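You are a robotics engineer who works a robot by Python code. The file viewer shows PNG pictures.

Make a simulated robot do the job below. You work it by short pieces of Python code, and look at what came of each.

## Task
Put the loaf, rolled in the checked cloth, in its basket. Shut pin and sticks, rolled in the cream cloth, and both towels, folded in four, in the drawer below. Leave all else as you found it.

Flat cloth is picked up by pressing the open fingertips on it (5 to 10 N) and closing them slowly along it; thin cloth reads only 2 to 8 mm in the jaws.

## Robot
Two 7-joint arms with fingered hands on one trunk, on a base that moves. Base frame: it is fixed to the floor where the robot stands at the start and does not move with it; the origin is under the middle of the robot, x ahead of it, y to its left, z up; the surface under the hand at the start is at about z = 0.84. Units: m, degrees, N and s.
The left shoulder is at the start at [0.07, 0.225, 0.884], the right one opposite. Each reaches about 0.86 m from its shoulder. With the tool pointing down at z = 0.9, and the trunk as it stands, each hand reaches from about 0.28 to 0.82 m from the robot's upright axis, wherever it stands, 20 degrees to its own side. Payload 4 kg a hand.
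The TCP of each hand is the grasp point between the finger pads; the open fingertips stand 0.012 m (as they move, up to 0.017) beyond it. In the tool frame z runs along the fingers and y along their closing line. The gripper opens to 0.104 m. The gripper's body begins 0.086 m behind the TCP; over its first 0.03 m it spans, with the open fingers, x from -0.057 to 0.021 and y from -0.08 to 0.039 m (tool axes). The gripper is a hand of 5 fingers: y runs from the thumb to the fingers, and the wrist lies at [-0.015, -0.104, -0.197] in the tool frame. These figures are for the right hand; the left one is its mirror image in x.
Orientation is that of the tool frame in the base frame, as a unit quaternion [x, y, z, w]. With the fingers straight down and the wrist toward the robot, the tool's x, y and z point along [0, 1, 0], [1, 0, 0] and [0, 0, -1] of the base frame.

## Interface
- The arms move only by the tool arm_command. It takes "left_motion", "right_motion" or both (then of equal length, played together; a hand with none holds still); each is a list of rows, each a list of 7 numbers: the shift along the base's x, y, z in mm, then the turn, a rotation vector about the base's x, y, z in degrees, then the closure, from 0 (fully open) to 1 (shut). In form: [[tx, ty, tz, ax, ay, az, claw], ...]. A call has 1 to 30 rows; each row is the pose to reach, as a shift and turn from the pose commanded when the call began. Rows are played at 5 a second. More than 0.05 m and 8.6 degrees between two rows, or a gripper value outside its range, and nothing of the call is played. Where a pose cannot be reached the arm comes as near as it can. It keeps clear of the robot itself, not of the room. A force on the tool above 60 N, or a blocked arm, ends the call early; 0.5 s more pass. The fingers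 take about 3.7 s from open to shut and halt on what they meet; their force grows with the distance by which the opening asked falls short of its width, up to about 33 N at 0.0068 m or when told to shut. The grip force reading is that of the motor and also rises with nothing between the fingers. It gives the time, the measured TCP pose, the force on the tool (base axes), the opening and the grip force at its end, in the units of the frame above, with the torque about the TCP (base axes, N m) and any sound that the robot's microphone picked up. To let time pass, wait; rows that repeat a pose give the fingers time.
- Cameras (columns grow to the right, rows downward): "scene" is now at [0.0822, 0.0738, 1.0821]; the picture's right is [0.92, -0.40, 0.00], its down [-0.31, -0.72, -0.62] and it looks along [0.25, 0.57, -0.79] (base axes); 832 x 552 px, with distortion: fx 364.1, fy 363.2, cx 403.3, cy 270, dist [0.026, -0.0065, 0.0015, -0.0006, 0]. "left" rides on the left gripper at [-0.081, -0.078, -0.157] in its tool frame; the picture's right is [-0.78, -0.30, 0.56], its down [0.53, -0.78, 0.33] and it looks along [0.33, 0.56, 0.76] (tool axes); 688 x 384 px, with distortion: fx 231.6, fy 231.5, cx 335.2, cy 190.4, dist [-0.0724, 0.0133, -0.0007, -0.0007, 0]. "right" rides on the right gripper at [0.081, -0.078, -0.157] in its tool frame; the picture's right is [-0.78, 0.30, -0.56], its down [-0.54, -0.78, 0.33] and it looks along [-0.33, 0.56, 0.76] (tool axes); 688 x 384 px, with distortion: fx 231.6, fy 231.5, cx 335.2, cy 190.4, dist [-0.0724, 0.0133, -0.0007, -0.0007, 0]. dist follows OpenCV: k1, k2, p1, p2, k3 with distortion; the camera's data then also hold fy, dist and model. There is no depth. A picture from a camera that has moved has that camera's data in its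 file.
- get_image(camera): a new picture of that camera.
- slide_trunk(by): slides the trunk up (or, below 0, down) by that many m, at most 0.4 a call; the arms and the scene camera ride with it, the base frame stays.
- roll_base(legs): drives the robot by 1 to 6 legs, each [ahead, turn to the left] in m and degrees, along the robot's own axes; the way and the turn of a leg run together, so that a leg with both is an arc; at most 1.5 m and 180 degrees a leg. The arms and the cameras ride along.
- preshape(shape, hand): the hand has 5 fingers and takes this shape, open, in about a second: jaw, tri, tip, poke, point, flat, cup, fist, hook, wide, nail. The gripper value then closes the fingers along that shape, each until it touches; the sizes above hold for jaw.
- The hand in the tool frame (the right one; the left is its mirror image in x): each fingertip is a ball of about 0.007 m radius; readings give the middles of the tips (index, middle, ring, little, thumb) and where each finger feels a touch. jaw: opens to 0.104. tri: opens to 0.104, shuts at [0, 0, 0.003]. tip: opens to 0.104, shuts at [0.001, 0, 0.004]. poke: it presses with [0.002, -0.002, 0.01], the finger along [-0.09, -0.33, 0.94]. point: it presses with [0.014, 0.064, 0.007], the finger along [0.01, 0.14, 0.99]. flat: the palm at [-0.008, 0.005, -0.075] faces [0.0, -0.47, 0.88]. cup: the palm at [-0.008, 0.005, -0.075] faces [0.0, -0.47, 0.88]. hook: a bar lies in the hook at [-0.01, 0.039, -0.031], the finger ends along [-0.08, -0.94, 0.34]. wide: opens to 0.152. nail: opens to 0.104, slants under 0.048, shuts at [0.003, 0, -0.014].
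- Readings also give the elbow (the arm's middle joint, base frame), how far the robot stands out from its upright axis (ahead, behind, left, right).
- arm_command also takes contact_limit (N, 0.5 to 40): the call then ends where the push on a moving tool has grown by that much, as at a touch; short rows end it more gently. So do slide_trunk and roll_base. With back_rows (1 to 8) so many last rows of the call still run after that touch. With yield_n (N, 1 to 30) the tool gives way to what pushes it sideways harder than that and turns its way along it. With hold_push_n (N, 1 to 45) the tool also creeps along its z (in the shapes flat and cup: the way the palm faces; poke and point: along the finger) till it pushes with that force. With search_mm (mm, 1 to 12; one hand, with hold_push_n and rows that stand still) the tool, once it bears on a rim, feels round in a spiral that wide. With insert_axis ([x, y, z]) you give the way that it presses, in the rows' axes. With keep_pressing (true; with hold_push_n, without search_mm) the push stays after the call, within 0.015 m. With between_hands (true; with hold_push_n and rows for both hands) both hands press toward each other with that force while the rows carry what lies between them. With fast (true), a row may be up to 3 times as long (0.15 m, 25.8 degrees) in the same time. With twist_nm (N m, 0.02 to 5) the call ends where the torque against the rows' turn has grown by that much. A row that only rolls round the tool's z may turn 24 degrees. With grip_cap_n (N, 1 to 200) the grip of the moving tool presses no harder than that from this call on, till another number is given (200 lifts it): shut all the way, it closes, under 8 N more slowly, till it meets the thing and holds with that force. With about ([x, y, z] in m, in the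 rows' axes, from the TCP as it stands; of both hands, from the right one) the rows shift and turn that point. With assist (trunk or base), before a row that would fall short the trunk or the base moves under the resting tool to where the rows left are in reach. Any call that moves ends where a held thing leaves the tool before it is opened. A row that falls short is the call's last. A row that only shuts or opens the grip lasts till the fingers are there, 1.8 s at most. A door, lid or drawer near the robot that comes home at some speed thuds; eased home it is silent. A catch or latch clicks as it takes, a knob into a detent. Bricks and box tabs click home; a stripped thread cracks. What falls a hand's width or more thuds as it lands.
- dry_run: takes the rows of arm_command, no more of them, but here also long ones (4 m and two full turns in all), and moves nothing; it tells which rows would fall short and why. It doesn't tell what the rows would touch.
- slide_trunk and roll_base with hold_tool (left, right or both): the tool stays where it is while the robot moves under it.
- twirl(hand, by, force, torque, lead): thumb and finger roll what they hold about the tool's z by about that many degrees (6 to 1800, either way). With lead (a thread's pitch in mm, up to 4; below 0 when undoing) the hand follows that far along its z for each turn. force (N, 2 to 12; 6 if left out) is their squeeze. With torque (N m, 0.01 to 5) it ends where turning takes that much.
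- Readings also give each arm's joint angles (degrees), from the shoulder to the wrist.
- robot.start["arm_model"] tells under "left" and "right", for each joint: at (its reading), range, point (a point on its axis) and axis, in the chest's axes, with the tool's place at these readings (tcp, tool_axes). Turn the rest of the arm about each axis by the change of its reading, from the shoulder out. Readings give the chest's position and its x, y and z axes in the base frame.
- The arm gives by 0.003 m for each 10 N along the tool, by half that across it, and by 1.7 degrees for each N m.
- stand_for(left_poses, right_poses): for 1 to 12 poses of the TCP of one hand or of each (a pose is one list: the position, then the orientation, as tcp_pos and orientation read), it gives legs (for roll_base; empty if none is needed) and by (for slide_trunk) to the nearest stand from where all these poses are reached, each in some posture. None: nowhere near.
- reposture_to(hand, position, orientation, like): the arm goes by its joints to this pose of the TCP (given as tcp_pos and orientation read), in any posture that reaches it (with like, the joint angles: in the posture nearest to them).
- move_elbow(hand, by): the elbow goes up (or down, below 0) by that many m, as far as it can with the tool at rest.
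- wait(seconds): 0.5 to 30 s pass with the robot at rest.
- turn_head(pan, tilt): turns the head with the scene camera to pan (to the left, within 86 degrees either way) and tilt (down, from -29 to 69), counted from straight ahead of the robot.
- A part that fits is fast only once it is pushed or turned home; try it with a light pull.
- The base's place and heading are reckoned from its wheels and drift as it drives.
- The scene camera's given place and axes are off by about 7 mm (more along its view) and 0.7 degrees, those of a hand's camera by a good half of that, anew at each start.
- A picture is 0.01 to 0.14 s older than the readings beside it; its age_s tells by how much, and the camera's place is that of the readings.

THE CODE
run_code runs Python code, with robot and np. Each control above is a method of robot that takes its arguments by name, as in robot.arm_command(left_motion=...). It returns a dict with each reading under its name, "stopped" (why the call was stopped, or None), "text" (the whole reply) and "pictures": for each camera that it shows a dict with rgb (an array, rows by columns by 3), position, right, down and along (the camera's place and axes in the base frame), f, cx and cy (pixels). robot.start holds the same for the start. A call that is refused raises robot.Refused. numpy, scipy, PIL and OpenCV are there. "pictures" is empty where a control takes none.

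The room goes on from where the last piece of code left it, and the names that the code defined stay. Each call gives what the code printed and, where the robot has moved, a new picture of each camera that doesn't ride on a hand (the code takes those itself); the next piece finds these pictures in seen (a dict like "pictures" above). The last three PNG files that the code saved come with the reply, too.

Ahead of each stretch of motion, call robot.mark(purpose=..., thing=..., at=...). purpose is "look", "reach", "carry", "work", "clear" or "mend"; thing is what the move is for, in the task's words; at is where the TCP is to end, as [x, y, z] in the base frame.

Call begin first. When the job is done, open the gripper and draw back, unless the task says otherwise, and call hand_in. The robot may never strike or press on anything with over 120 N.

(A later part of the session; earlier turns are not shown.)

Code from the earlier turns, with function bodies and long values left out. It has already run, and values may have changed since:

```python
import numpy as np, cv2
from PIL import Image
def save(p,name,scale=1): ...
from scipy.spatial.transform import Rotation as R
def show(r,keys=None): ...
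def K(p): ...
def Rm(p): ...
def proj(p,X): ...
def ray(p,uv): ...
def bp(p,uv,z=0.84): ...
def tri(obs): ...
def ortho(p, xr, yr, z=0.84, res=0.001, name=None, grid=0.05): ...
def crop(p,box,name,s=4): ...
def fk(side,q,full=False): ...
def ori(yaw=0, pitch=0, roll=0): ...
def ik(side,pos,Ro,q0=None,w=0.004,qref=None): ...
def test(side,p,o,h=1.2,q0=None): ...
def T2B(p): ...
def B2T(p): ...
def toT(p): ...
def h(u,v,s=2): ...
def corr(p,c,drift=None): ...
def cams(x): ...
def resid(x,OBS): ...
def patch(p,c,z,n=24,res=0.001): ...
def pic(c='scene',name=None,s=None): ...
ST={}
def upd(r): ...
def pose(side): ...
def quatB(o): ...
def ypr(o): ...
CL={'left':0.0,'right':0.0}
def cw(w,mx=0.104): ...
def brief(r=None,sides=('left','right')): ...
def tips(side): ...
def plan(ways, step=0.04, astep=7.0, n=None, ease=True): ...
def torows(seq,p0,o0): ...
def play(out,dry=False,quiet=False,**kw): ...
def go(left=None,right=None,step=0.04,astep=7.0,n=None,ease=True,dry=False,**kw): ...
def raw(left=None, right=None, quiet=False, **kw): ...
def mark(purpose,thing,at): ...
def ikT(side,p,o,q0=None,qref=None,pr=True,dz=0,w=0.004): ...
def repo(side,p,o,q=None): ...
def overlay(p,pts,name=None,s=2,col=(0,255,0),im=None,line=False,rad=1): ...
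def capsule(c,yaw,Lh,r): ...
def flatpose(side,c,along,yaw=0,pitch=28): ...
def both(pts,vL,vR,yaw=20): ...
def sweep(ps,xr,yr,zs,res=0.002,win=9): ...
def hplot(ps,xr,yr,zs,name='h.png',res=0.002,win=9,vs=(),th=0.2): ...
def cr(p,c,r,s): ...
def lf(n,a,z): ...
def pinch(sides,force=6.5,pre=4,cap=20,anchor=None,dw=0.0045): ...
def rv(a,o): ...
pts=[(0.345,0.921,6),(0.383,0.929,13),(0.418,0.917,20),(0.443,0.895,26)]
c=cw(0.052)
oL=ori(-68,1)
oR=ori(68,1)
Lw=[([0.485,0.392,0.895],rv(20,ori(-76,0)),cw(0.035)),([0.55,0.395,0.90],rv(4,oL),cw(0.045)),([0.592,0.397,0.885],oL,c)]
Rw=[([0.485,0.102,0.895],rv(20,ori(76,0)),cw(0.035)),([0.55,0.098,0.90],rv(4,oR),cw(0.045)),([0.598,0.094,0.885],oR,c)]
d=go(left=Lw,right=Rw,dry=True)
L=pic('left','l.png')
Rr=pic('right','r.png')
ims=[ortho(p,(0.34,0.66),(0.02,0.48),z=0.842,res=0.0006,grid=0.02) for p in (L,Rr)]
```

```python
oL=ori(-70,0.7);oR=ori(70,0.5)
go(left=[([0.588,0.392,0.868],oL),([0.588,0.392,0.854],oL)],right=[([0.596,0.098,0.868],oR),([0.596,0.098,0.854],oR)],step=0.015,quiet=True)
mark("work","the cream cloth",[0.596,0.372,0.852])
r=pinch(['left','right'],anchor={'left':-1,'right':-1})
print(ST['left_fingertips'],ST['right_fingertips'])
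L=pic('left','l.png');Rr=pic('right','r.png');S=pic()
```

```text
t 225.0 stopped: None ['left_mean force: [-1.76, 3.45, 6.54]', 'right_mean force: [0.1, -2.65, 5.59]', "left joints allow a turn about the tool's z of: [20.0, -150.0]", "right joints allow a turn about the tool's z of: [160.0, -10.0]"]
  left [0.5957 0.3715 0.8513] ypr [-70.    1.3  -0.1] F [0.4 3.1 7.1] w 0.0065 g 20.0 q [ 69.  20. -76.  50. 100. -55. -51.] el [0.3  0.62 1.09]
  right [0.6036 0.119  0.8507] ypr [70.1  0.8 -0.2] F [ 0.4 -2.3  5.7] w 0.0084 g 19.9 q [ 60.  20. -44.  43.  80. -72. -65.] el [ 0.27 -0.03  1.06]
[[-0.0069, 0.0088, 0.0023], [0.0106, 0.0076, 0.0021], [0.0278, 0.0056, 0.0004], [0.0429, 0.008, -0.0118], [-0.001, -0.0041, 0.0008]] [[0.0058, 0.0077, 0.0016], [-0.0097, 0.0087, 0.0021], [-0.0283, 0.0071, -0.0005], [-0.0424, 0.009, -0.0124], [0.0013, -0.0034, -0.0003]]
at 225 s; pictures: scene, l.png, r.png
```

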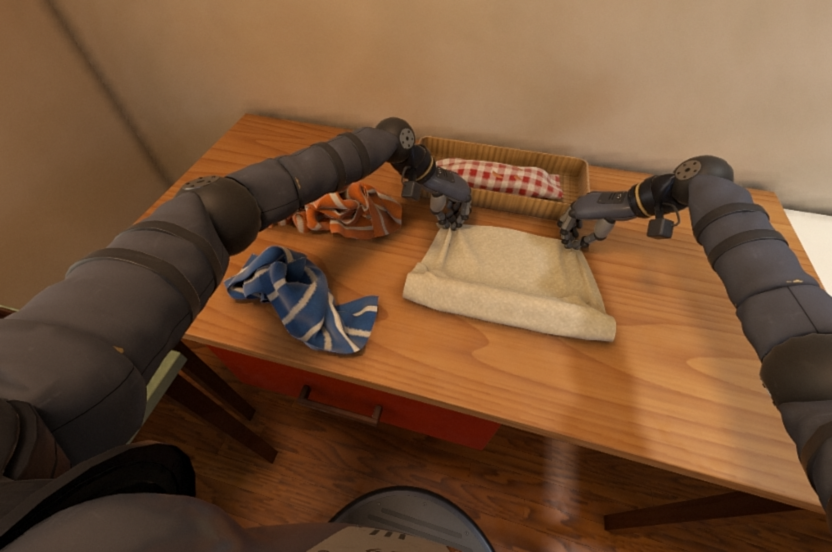

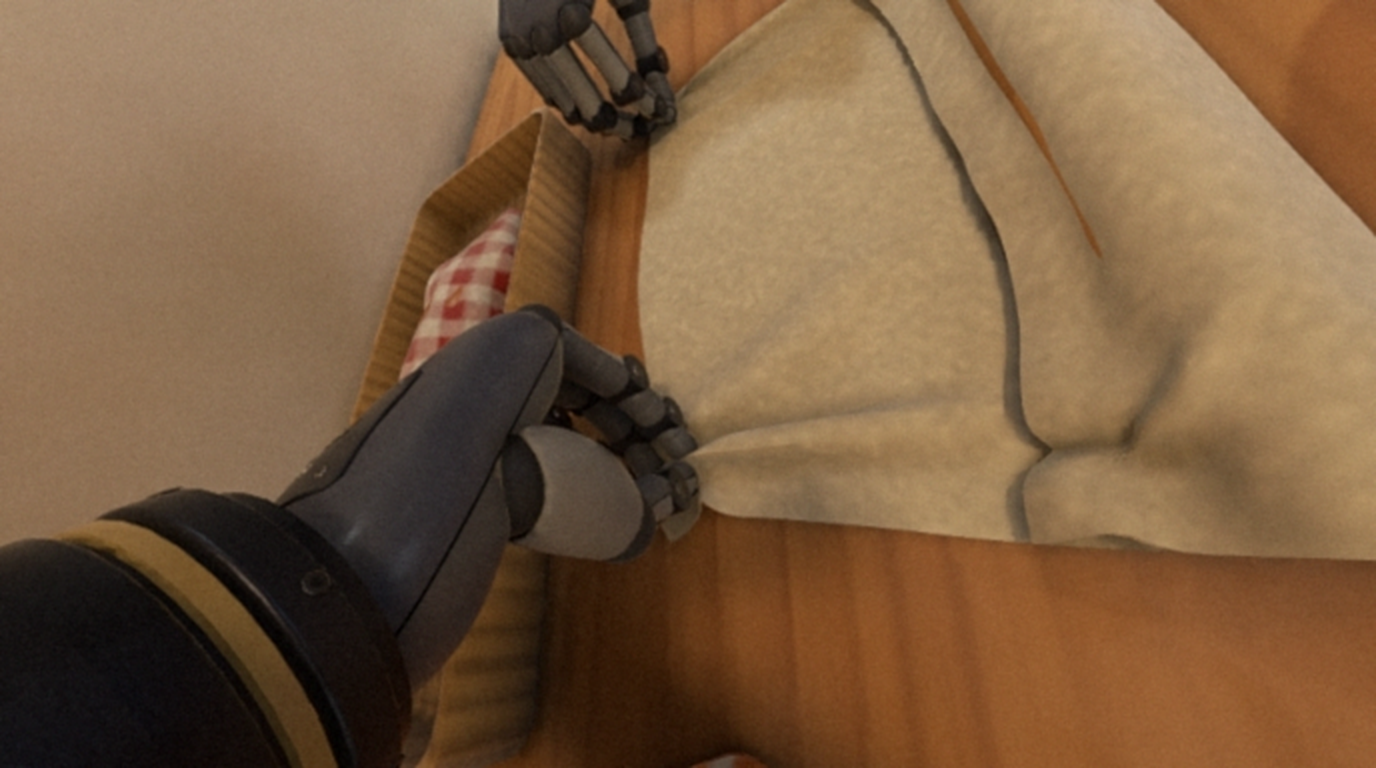

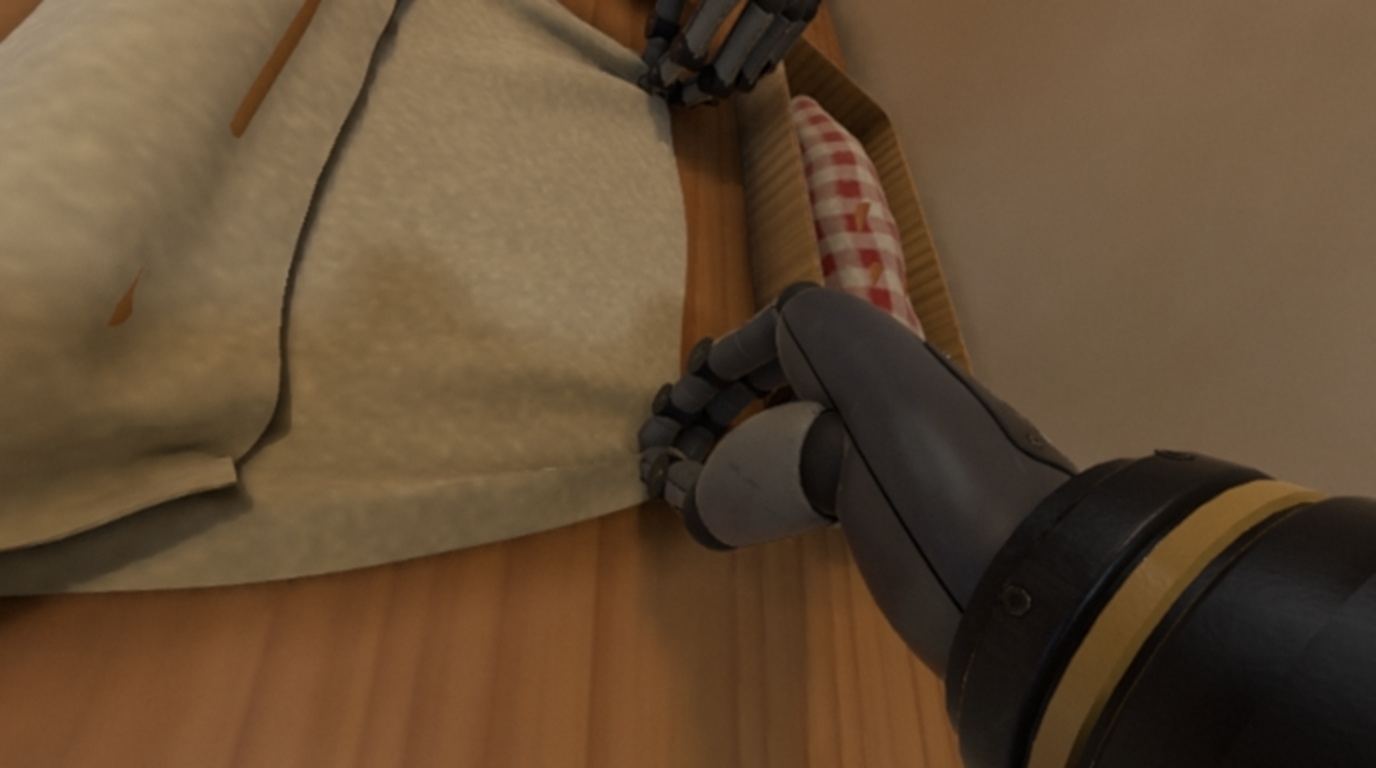

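```python
mark("work","the cream cloth",[0.32,0.382,0.875])
pts=[(0.586,0.888,-2),(0.545,0.95,-8),(0.48,0.986,-14),(0.42,0.986,-18),(0.362,0.96,-22),(0.328,0.912,-25),(0.319,0.882,-25)]
sp=[0.004,0.008,0.01,0.01,0.01,0.01,0.01]
Lw=[([a-0.003,0.372+s,z],rv(t,ori(-75,0))) for (a,z,t),s in zip(pts,sp)];Rw=[([a,0.118-s,z],rv(t,ori(75,0))) for (a,z,t),s in zip(pts,sp)]
d=go(left=Lw,right=Rw,dry=True)
if 'every row is in reach' in d['text']:
    r=go(left=Lw,right=Rw,step=0.02)
    L=pic('left','l.png');Rr=pic('right','r.png');S=pic();crop(S,(370,220,670,420),'c.png',4)
```

```text
13 rows; every row is in reach
left fingertips at the last pose, as now bent (base frame): [[0.229, 0.429, 0.872], [0.242, 0.438, 0.88], [0.255, 0.446, 0.889], [0.263, 0.45, 0.906], [0.227, 0.443, 0.875]]
right fingertips at the last pose, as now bent (base frame): [[0.285, 0.18, 0.873], [0.301, 0.18, 0.88], [0.315, 0.176, 0.889], [0.323, 0.176, 0.905], [0.288, 0.169, 0.876]]
t 230.6 stopped: None ["left joints allow a turn about the tool's z of: [260.0, -150.0]", "right joints allow a turn about the tool's z of: [100.0, -240.0]"]
  left [0.3163 0.3822 0.877 ] ypr [-73.5   6.5  23.8] F [ 2.5 -2.2  2.1] w 0.0024 g 19.6 q [ 52.  56. -86. 137.  24. -47.  12.] el [0.16 0.79 1.08]
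  right [0.3182 0.1078 0.8763] ypr [ 73.3   6.6 -23.7] F [-0.3  0.7  1.1] w 0.0048 g 19.8 q [  4.  69. -32. 135.  55. -39. -30.] el [ 0.02 -0.23  1.08]
at 231 s; pictures: scene, l.png, r.png, c.png
```

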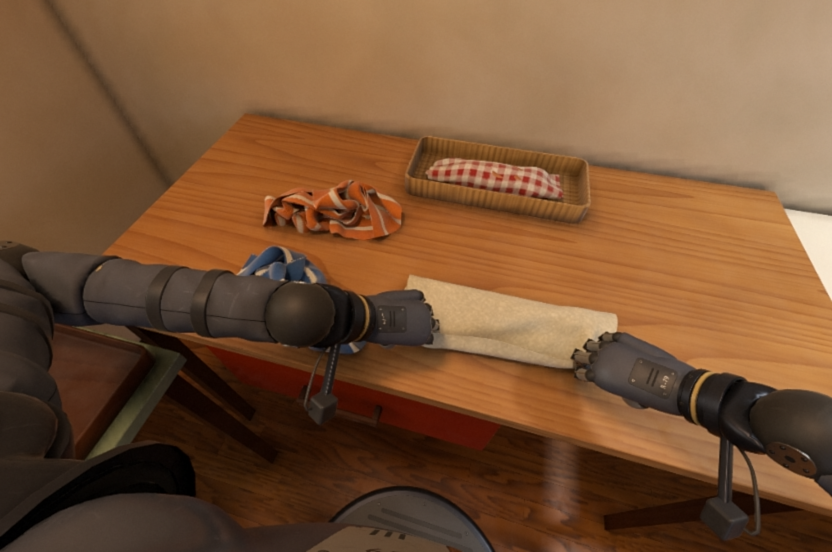

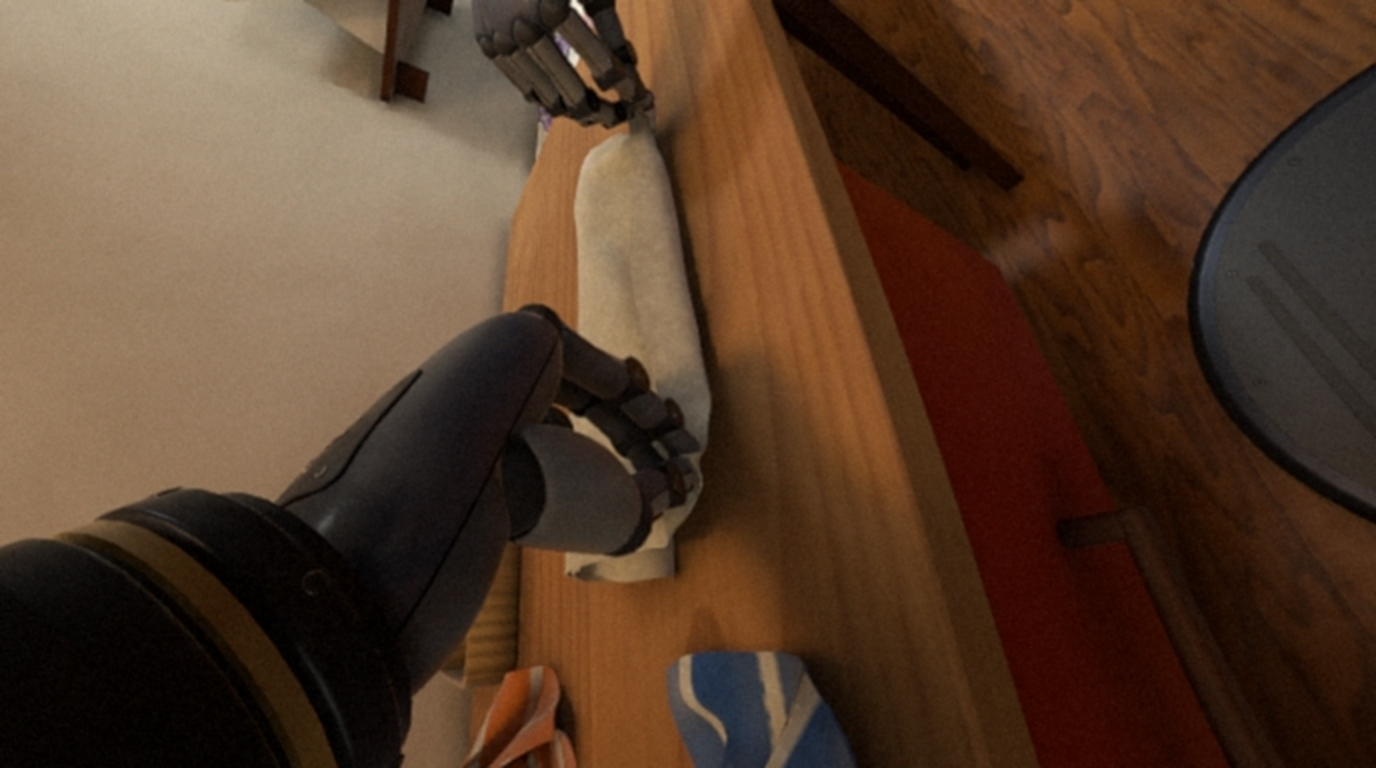

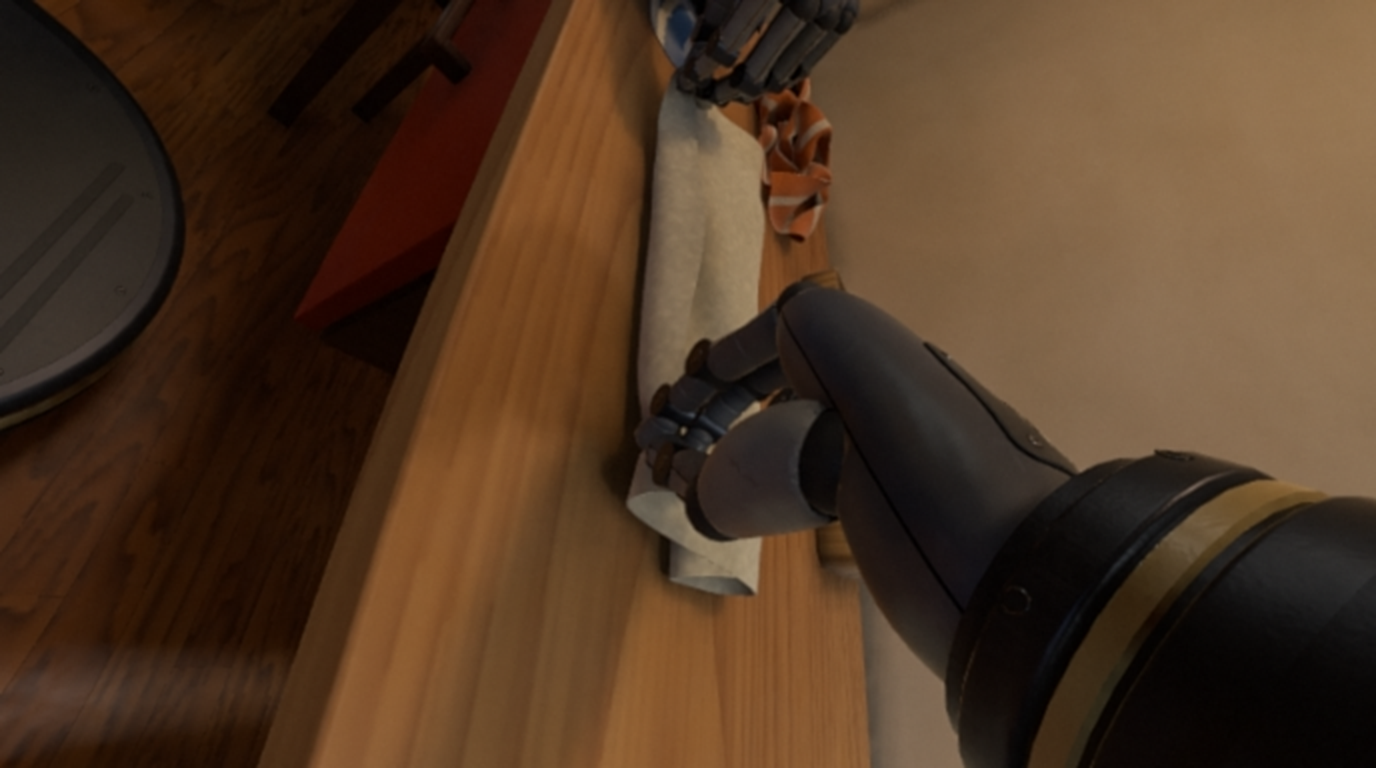

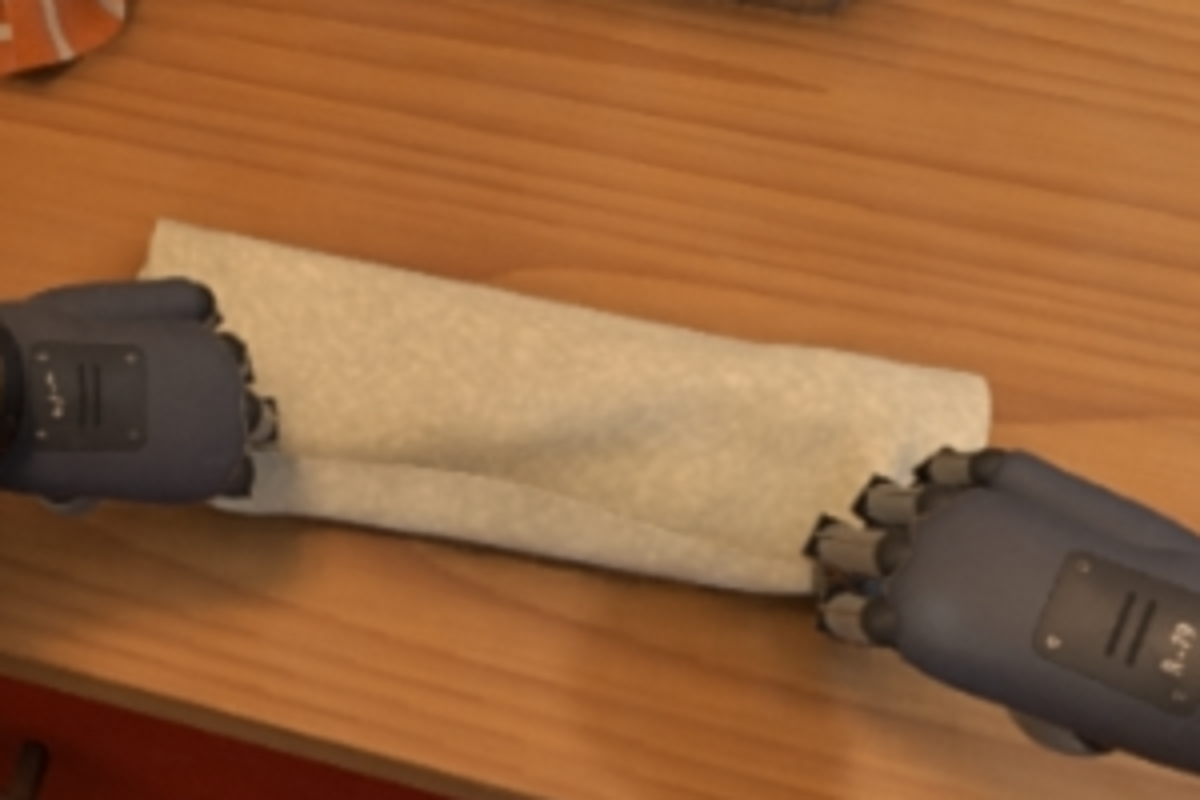

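```python
DL,DR=L,Rr
mark("clear","the cream cloth",[0.30,0.10,0.90])
c=cw(0.025)
raw(left=[[-0.002,0.002,0.002,cw(0.016)],[-0.005,0.005,0.003,c]],right=[[-0.002,-0.002,0.002,cw(0.016)],[-0.005,-0.005,0.003,c]],quiet=True)
mark("reach","pin and sticks rolled in the cream cloth",[0.408,0.243,0.86])
Lw=[([0.285,0.389,0.89],rv(-18,ori(-75,0)),cw(0.035)),([0.29,0.42,0.93],rv(-6,ori(-70,0)),cw(0.04)),([0.33,0.50,0.97],ori(-60,0),cw(0.045))]
Rw=[([0.287,0.101,0.89],rv(-18,ori(75,0)),cw(0.035)),([0.32,0.12,0.93],rv(-6,ori(50,0)),cw(0.06)),([0.40,0.24,0.935],ori(0,0),cw(0.085))]
d=go(left=Lw,right=Rw,dry=True)
r=go(left=Lw,right=Rw,step=0.03)
L=pic('left','l.png');Rr=pic('right','r.png');S=pic()
ims=[ortho(p,(0.26,0.50),(0.02,0.48),z=0.86,res=0.0006,grid=0.02) for p in (L,Rr)]
Image.fromarray(np.hstack(ims)).save('o1.png')
```

```text
15 rows; every row is in reach
left fingertips at the last pose, as now bent (base frame): [[0.228, 0.539, 0.966], [0.241, 0.55, 0.966], [0.253, 0.561, 0.97], [0.265, 0.569, 0.982], [0.205, 0.573, 0.967]]
right fingertips at the last pose, as now bent (base frame): [[0.359, 0.327, 0.931], [0.363, 0.311, 0.931], [0.367, 0.294, 0.935], [0.372, 0.281, 0.947], [0.321, 0.313, 0.932]]
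t 235.1 stopped: None ["left joints allow a turn about the tool's z of: [190.0, -40.0]", "right joints allow a turn about the tool's z of: [10.0, -240.0]"]
  left [0.3304 0.5    0.97  ] ypr [-60.3  -0.3   0.2] F [0.  0.6 1.7] w 0.0444 g 0.0 q [ 70.  76. -76. 131.  86. -53.  -6.] el [0.1  0.84 1.17]
  right [0.3999 0.2398 0.9352] ypr [ 0.2  0.3 -0.5] F [-0.4 -0.7 -0.9] w 0.0862 g 0.1 q [  37.   17.  -48.  123.   12. -109.   52.] el [ 0.2  -0.01  0.95]
at 235 s; pictures: scene, l.png, r.png, o1.png
```

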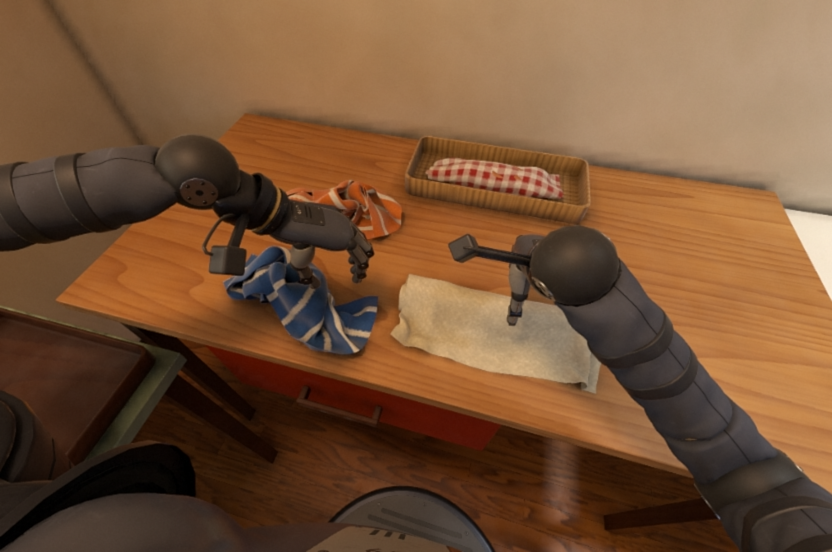

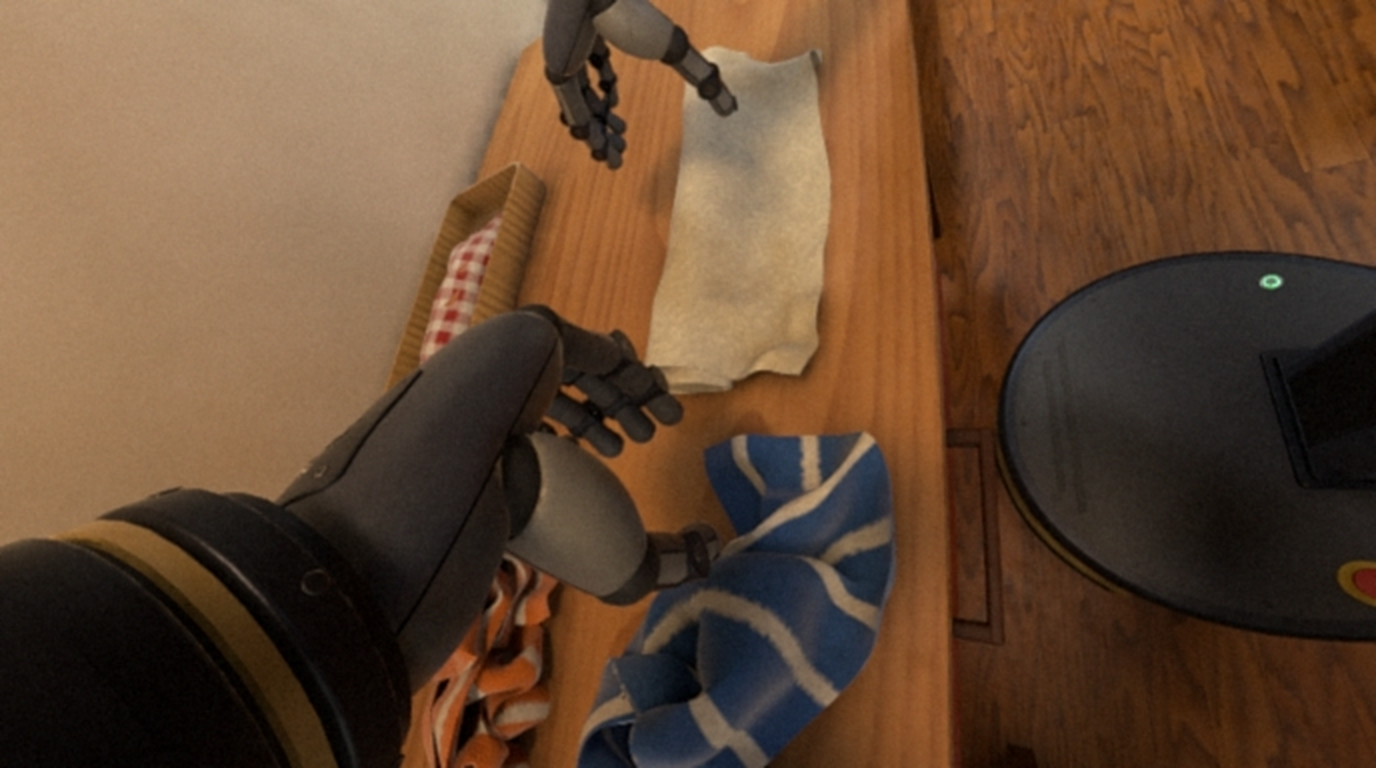

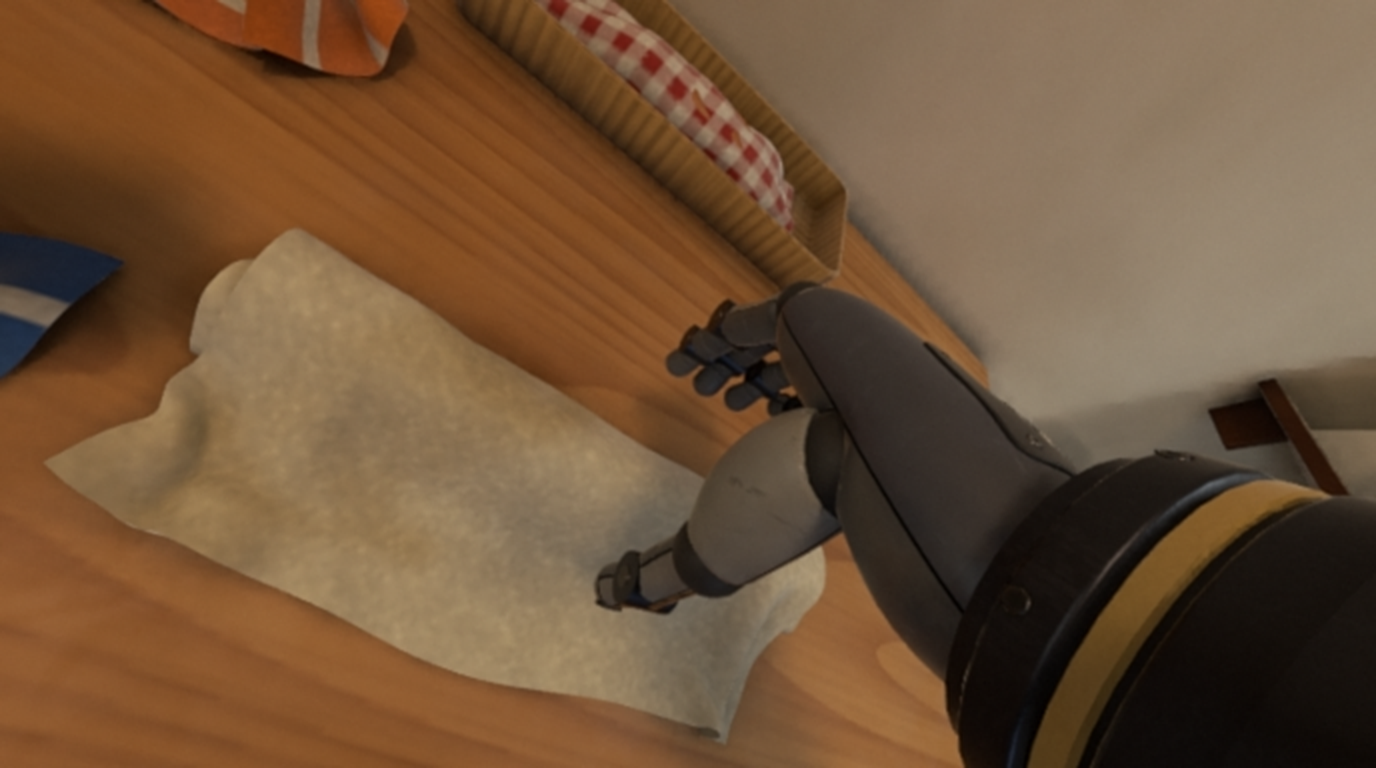

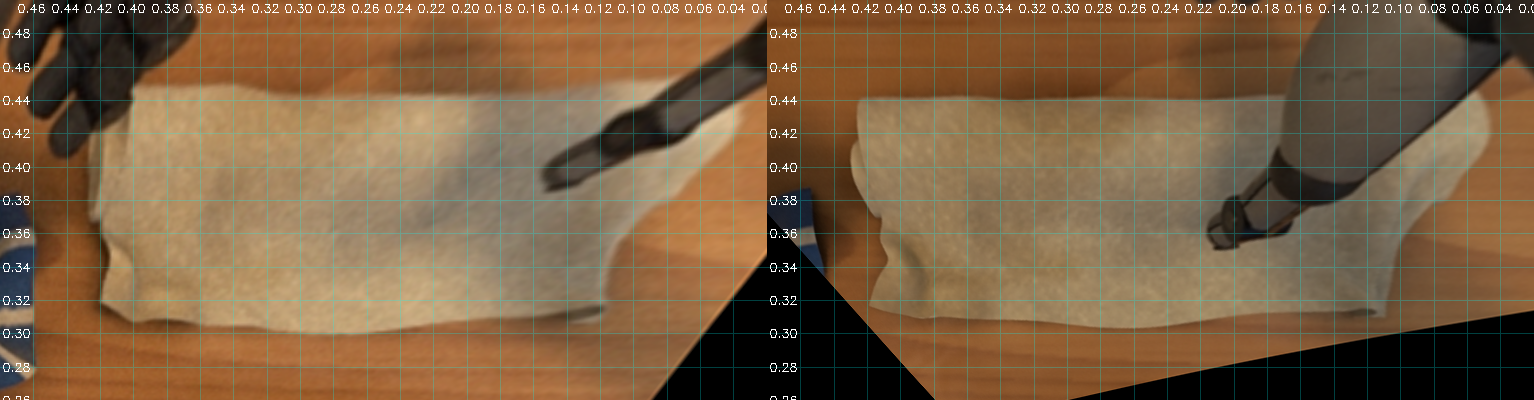

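```python
o=ori(0,0);c=cw(0.09)
go(right=[([0.405,0.246,0.89],o,c),([0.405,0.246,0.858],o,c)],step=0.02)
r=raw(right=[[0,0,0,cw(w)] for w in (0.078,0.068,0.058,0.048,0.038,0.025,0.025)],grip_cap_n=18)
print(tips('right'))
L=pic('left','l.png');Rr=pic('right','r.png')
```

```text
t 236.7 stopped: None ["right joints allow a turn about the tool's z of: [30.0, -240.0]"]
  right [0.4049 0.2458 0.857 ] ypr [ 0.2 -0.3 -0.1] F [-0.5 -0.6  0.6] w 0.0902 g 0.0 q [ 29.  19. -51. 116.   6. -96.  54.] el [ 0.16 -0.02  0.93]
t 239.4 stopped: None ['left_mean force: [0.25, 0.62, 0.98]', 'right_mean force: [-0.18, -0.57, 0.93]', 'right_touch: [[0.0058, 0.0277, 0.0016], -, -, -, -]', "right joints allow a turn about the tool's z of: [30.0, -240.0]"]
  right [0.4047 0.2461 0.8585] ypr [ 0.3 -0.4  0.4] F [-0.5 -0.5  2.1] w 0.0547 g 18.5 q [ 29.  19. -51. 116.   7. -96.  54.] el [ 0.16 -0.02  0.93]
[[0.4404 0.2524 0.8547]
 [0.44   0.2356 0.8542]
 [0.441  0.2196 0.8581]
 [0.4356 0.2041 0.871 ]
 [0.3702 0.2462 0.8549]]
at 240 s; pictures: scene, l.png, r.png
```

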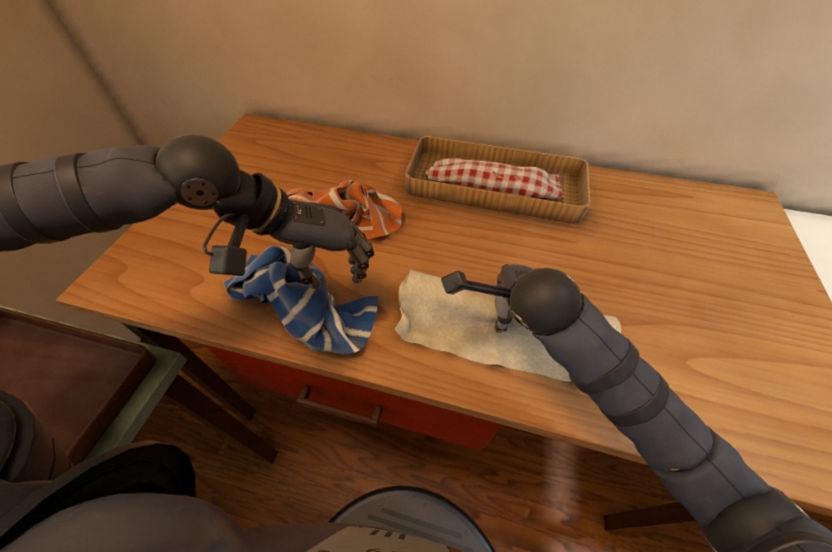

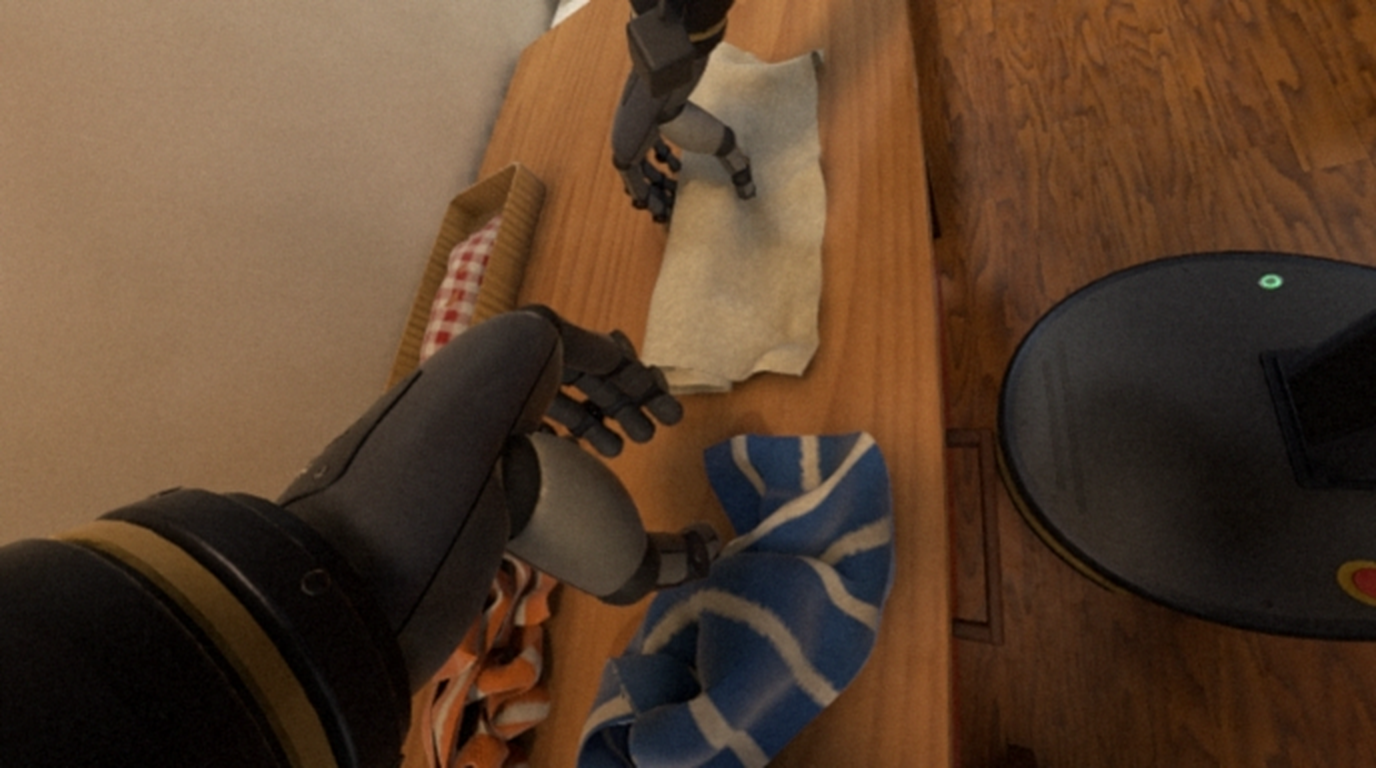

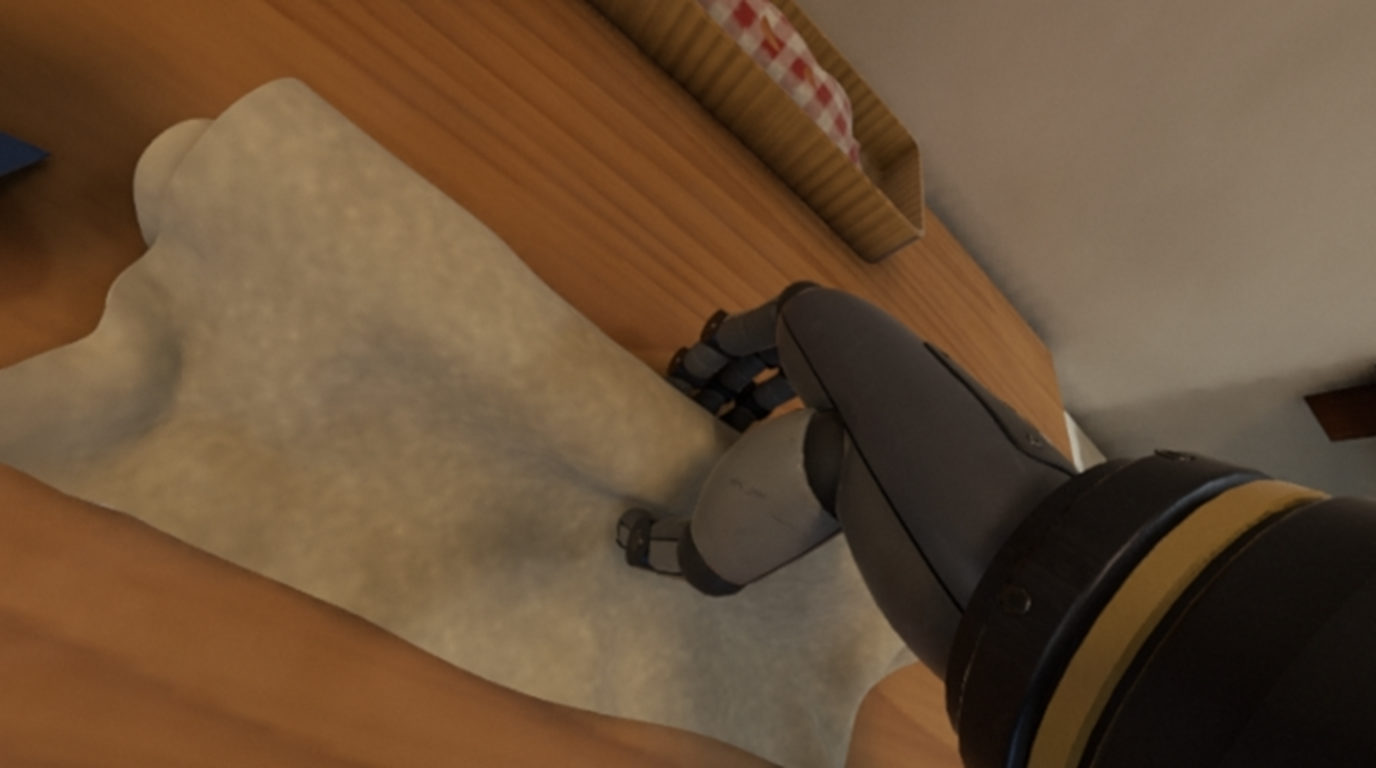

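```python
mark("carry","pin and sticks rolled in the cream cloth",[0.34,-0.115,0.862])
r=go(right=[([0.405,0.246,0.875],o),([0.41,0.23,0.90],o)],step=0.012)
L=pic('left','l.png');Rr=pic('right','r.png')
```

```text
t 242.1 stopped: None ['right_touch: [[0.0067, 0.0226, 0.0011], -, -, -, [0.0014, -0.0223, -0.0008]]', "right joints allow a turn about the tool's z of: [30.0, -240.0]"]
  right [0.4108 0.2295 0.8996] ypr [-0.2  0.1  0.1] F [-0.8 -0.3 -2.8] w 0.0418 g 17.6 q [  32.   20.  -47.  120.   10. -102.   51.] el [ 0.18 -0.02  0.94]
at 243 s; pictures: scene, l.png, r.png
```

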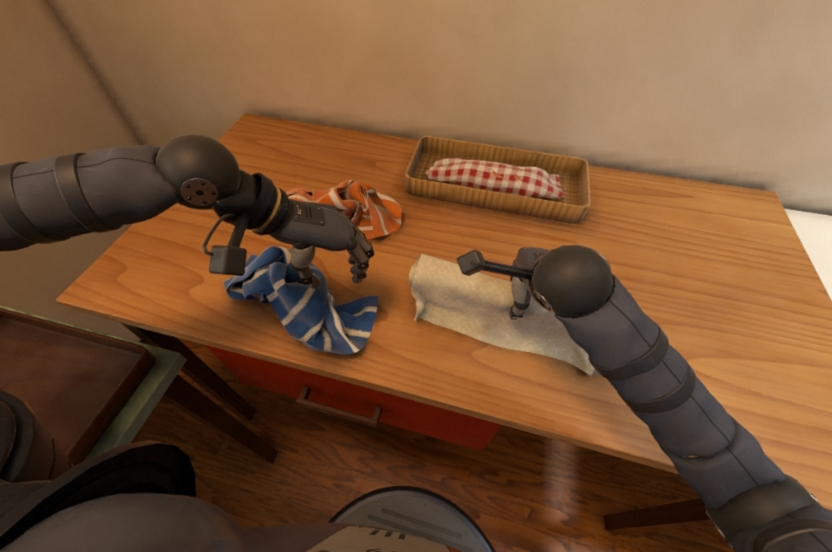

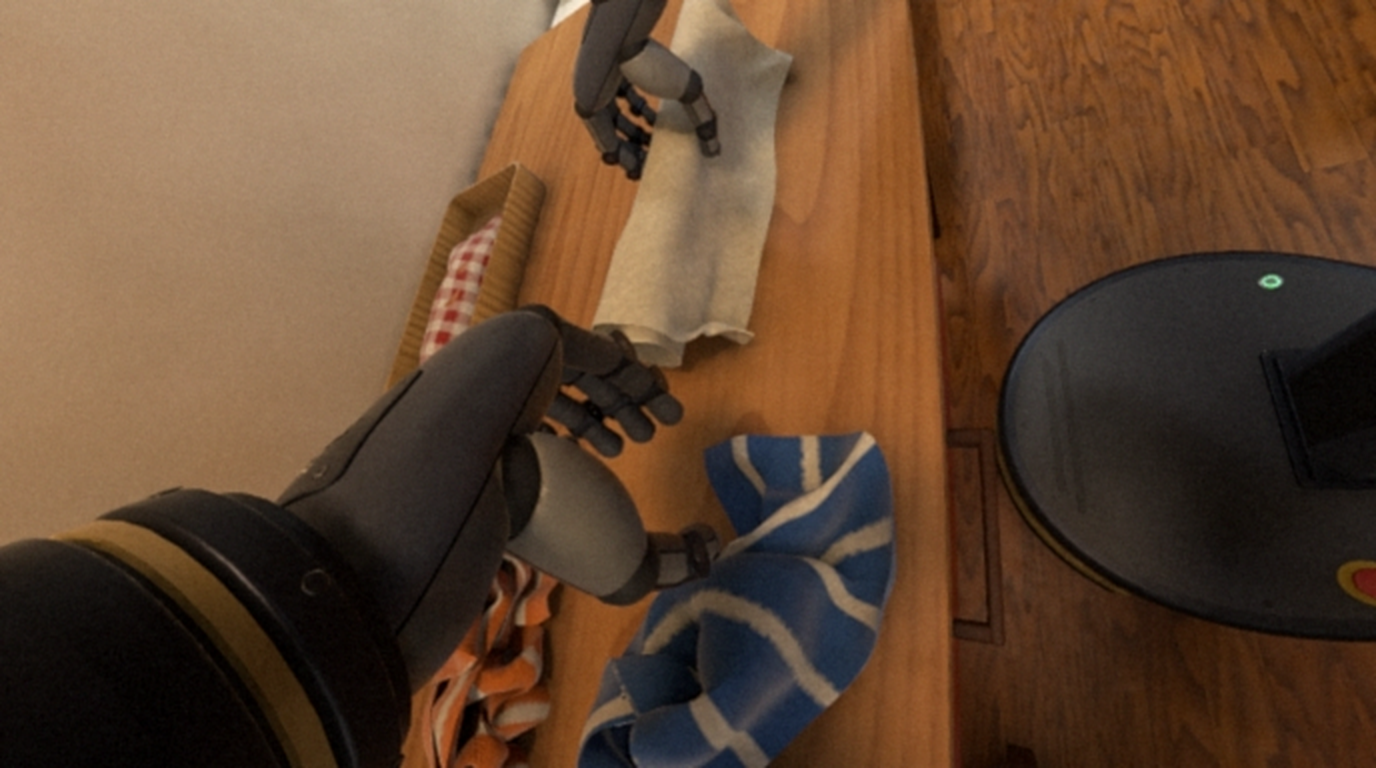

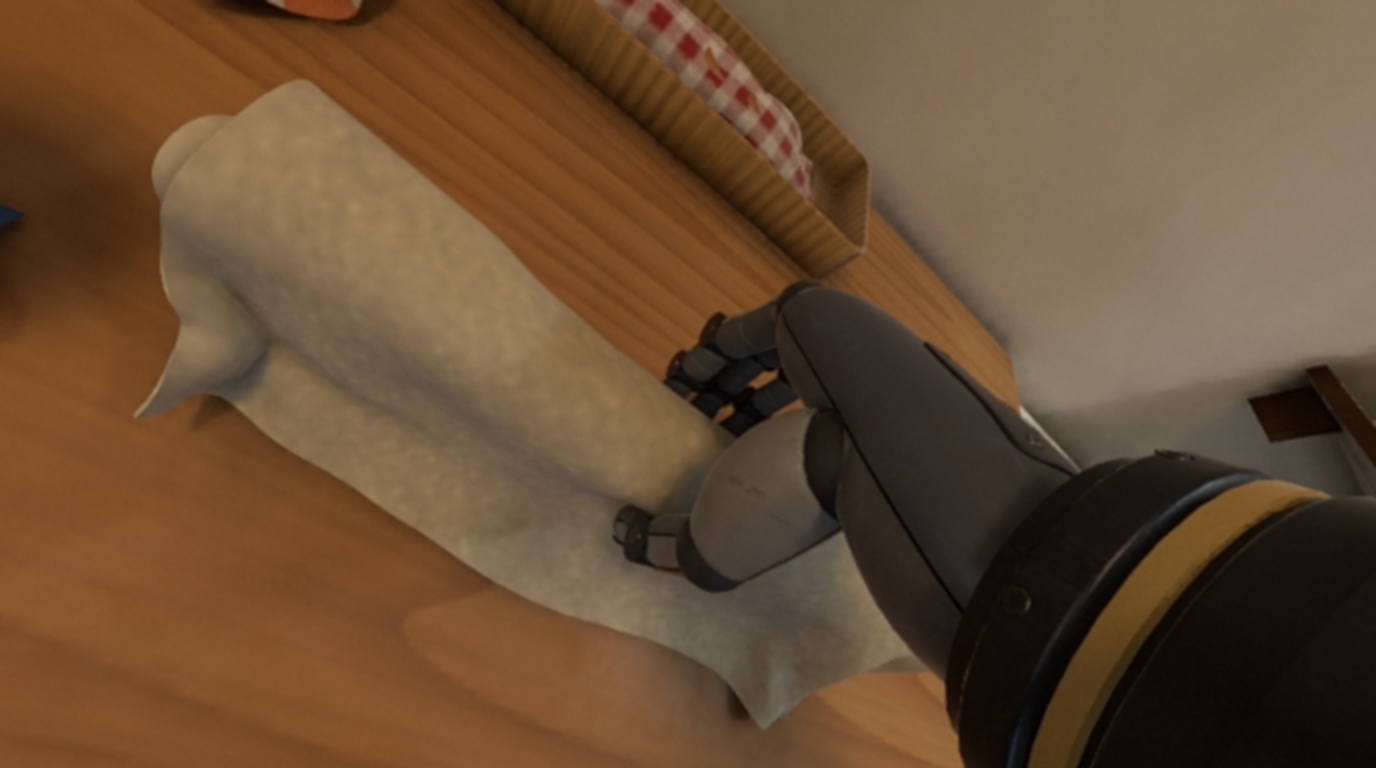

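```python
W=[([0.42,0.17,0.94],o),([0.43,-0.06,0.95],o),([0.432,-0.112,0.935],o),([0.405,-0.115,0.908],o),([0.362,-0.115,0.884],o),([0.340,-0.115,0.874],o)]
r=go(right=W,step=0.022)
Rr=pic('right','r.png');S=pic()
```

```text
t 248.3 stopped: None ['right_touch: [[0.0077, 0.0238, 0.0014], -, -, -, -]', "right joints allow a turn about the tool's z of: [70.0, -200.0]"]
  right [ 0.3396 -0.1156  0.8735] ypr [-0.2  0.3 -0.4] F [-0.5 -0.4 -4. ] w 0.0418 g 18.3 q [-25.  56.  20. 123.  48. -63.  19.] el [-0.07 -0.2   1.03]
at 248 s; pictures: scene, r.png
```

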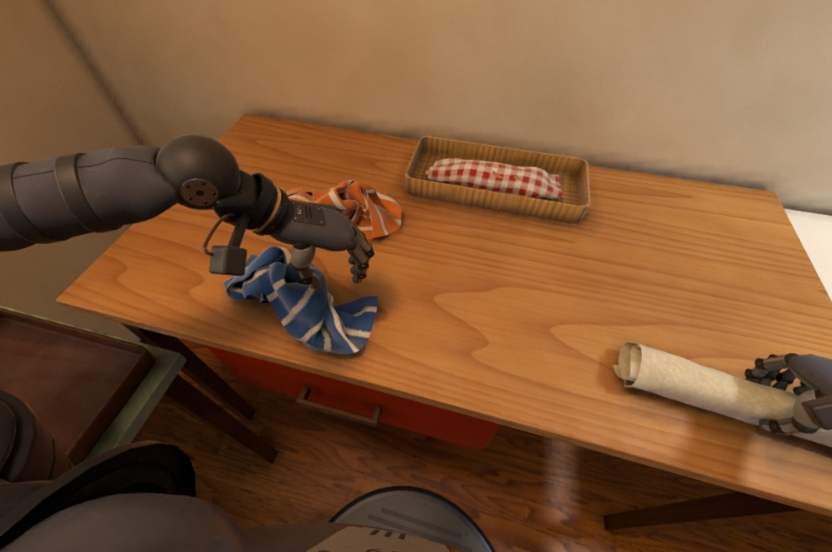

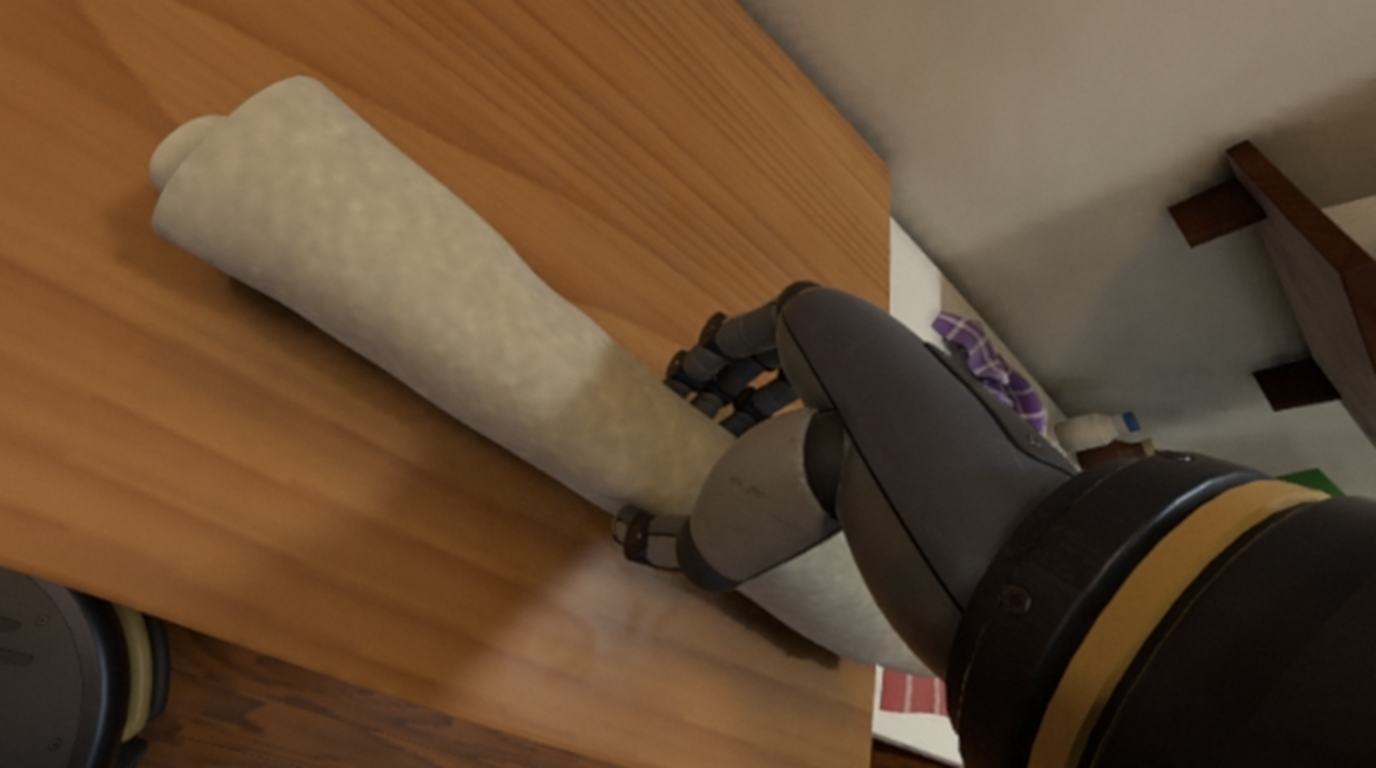

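```python
c=CL['right']
r=raw(right=[[-0.0003*i,0,-0.002*i,c] for i in range(1,9)],contact_limit=6)
mark("clear","pin and sticks rolled in the cream cloth",[0.34,-0.10,0.93])
r=raw(right=[[0,0,0,cw(w)] for w in (0.045,0.055,0.07,0.07)])
Rr=pic('right','r.png');S=pic();crop(S,(590,310,830,470),'c.png',5)
```

```text
t 250.7 stopped: stopped in row 8 (right hand): the force on the tool changed by as much as was asked; the commanded pose now lies on the row's line, as far along as the tool got ['right_touch: [[0.0071, 0.0225, 0.0013], -, -, -, [0.0007, -0.0221, -0.0017]]', "right joints allow a turn about the tool's z of: [130.0, -200.0]", "stopped in row 8 (right hand): the force on the tool changed by as much as was asked; the commanded pose now lies on the row's line, as far along as the tool got"]
  right [ 0.3372 -0.1146  0.8614] ypr [-0.1  0.3 -0.4] F [-2.1  0.7 -1.6] w 0.042 g 18.0 q [-26.  55.  19. 122.  46. -62.  18.] el [-0.07 -0.2   1.03]
t 252.4 stopped: None ['left_mean force: [0.45, -0.01, 1.27]', 'right_mean force: [-2.01, 0.14, -0.55]', "right joints allow a turn about the tool's z of: [130.0, -200.0]"]
  right [ 0.3372 -0.1148  0.8607] ypr [-0.2  0.2 -0.3] F [-1.6  0.5 -0.8] w 0.0691 g 0.0 q [-26.  55.  19. 122.  46. -62.  18.] el [-0.07 -0.2   1.03]
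at 253 s; pictures: scene, r.png, c.png
```

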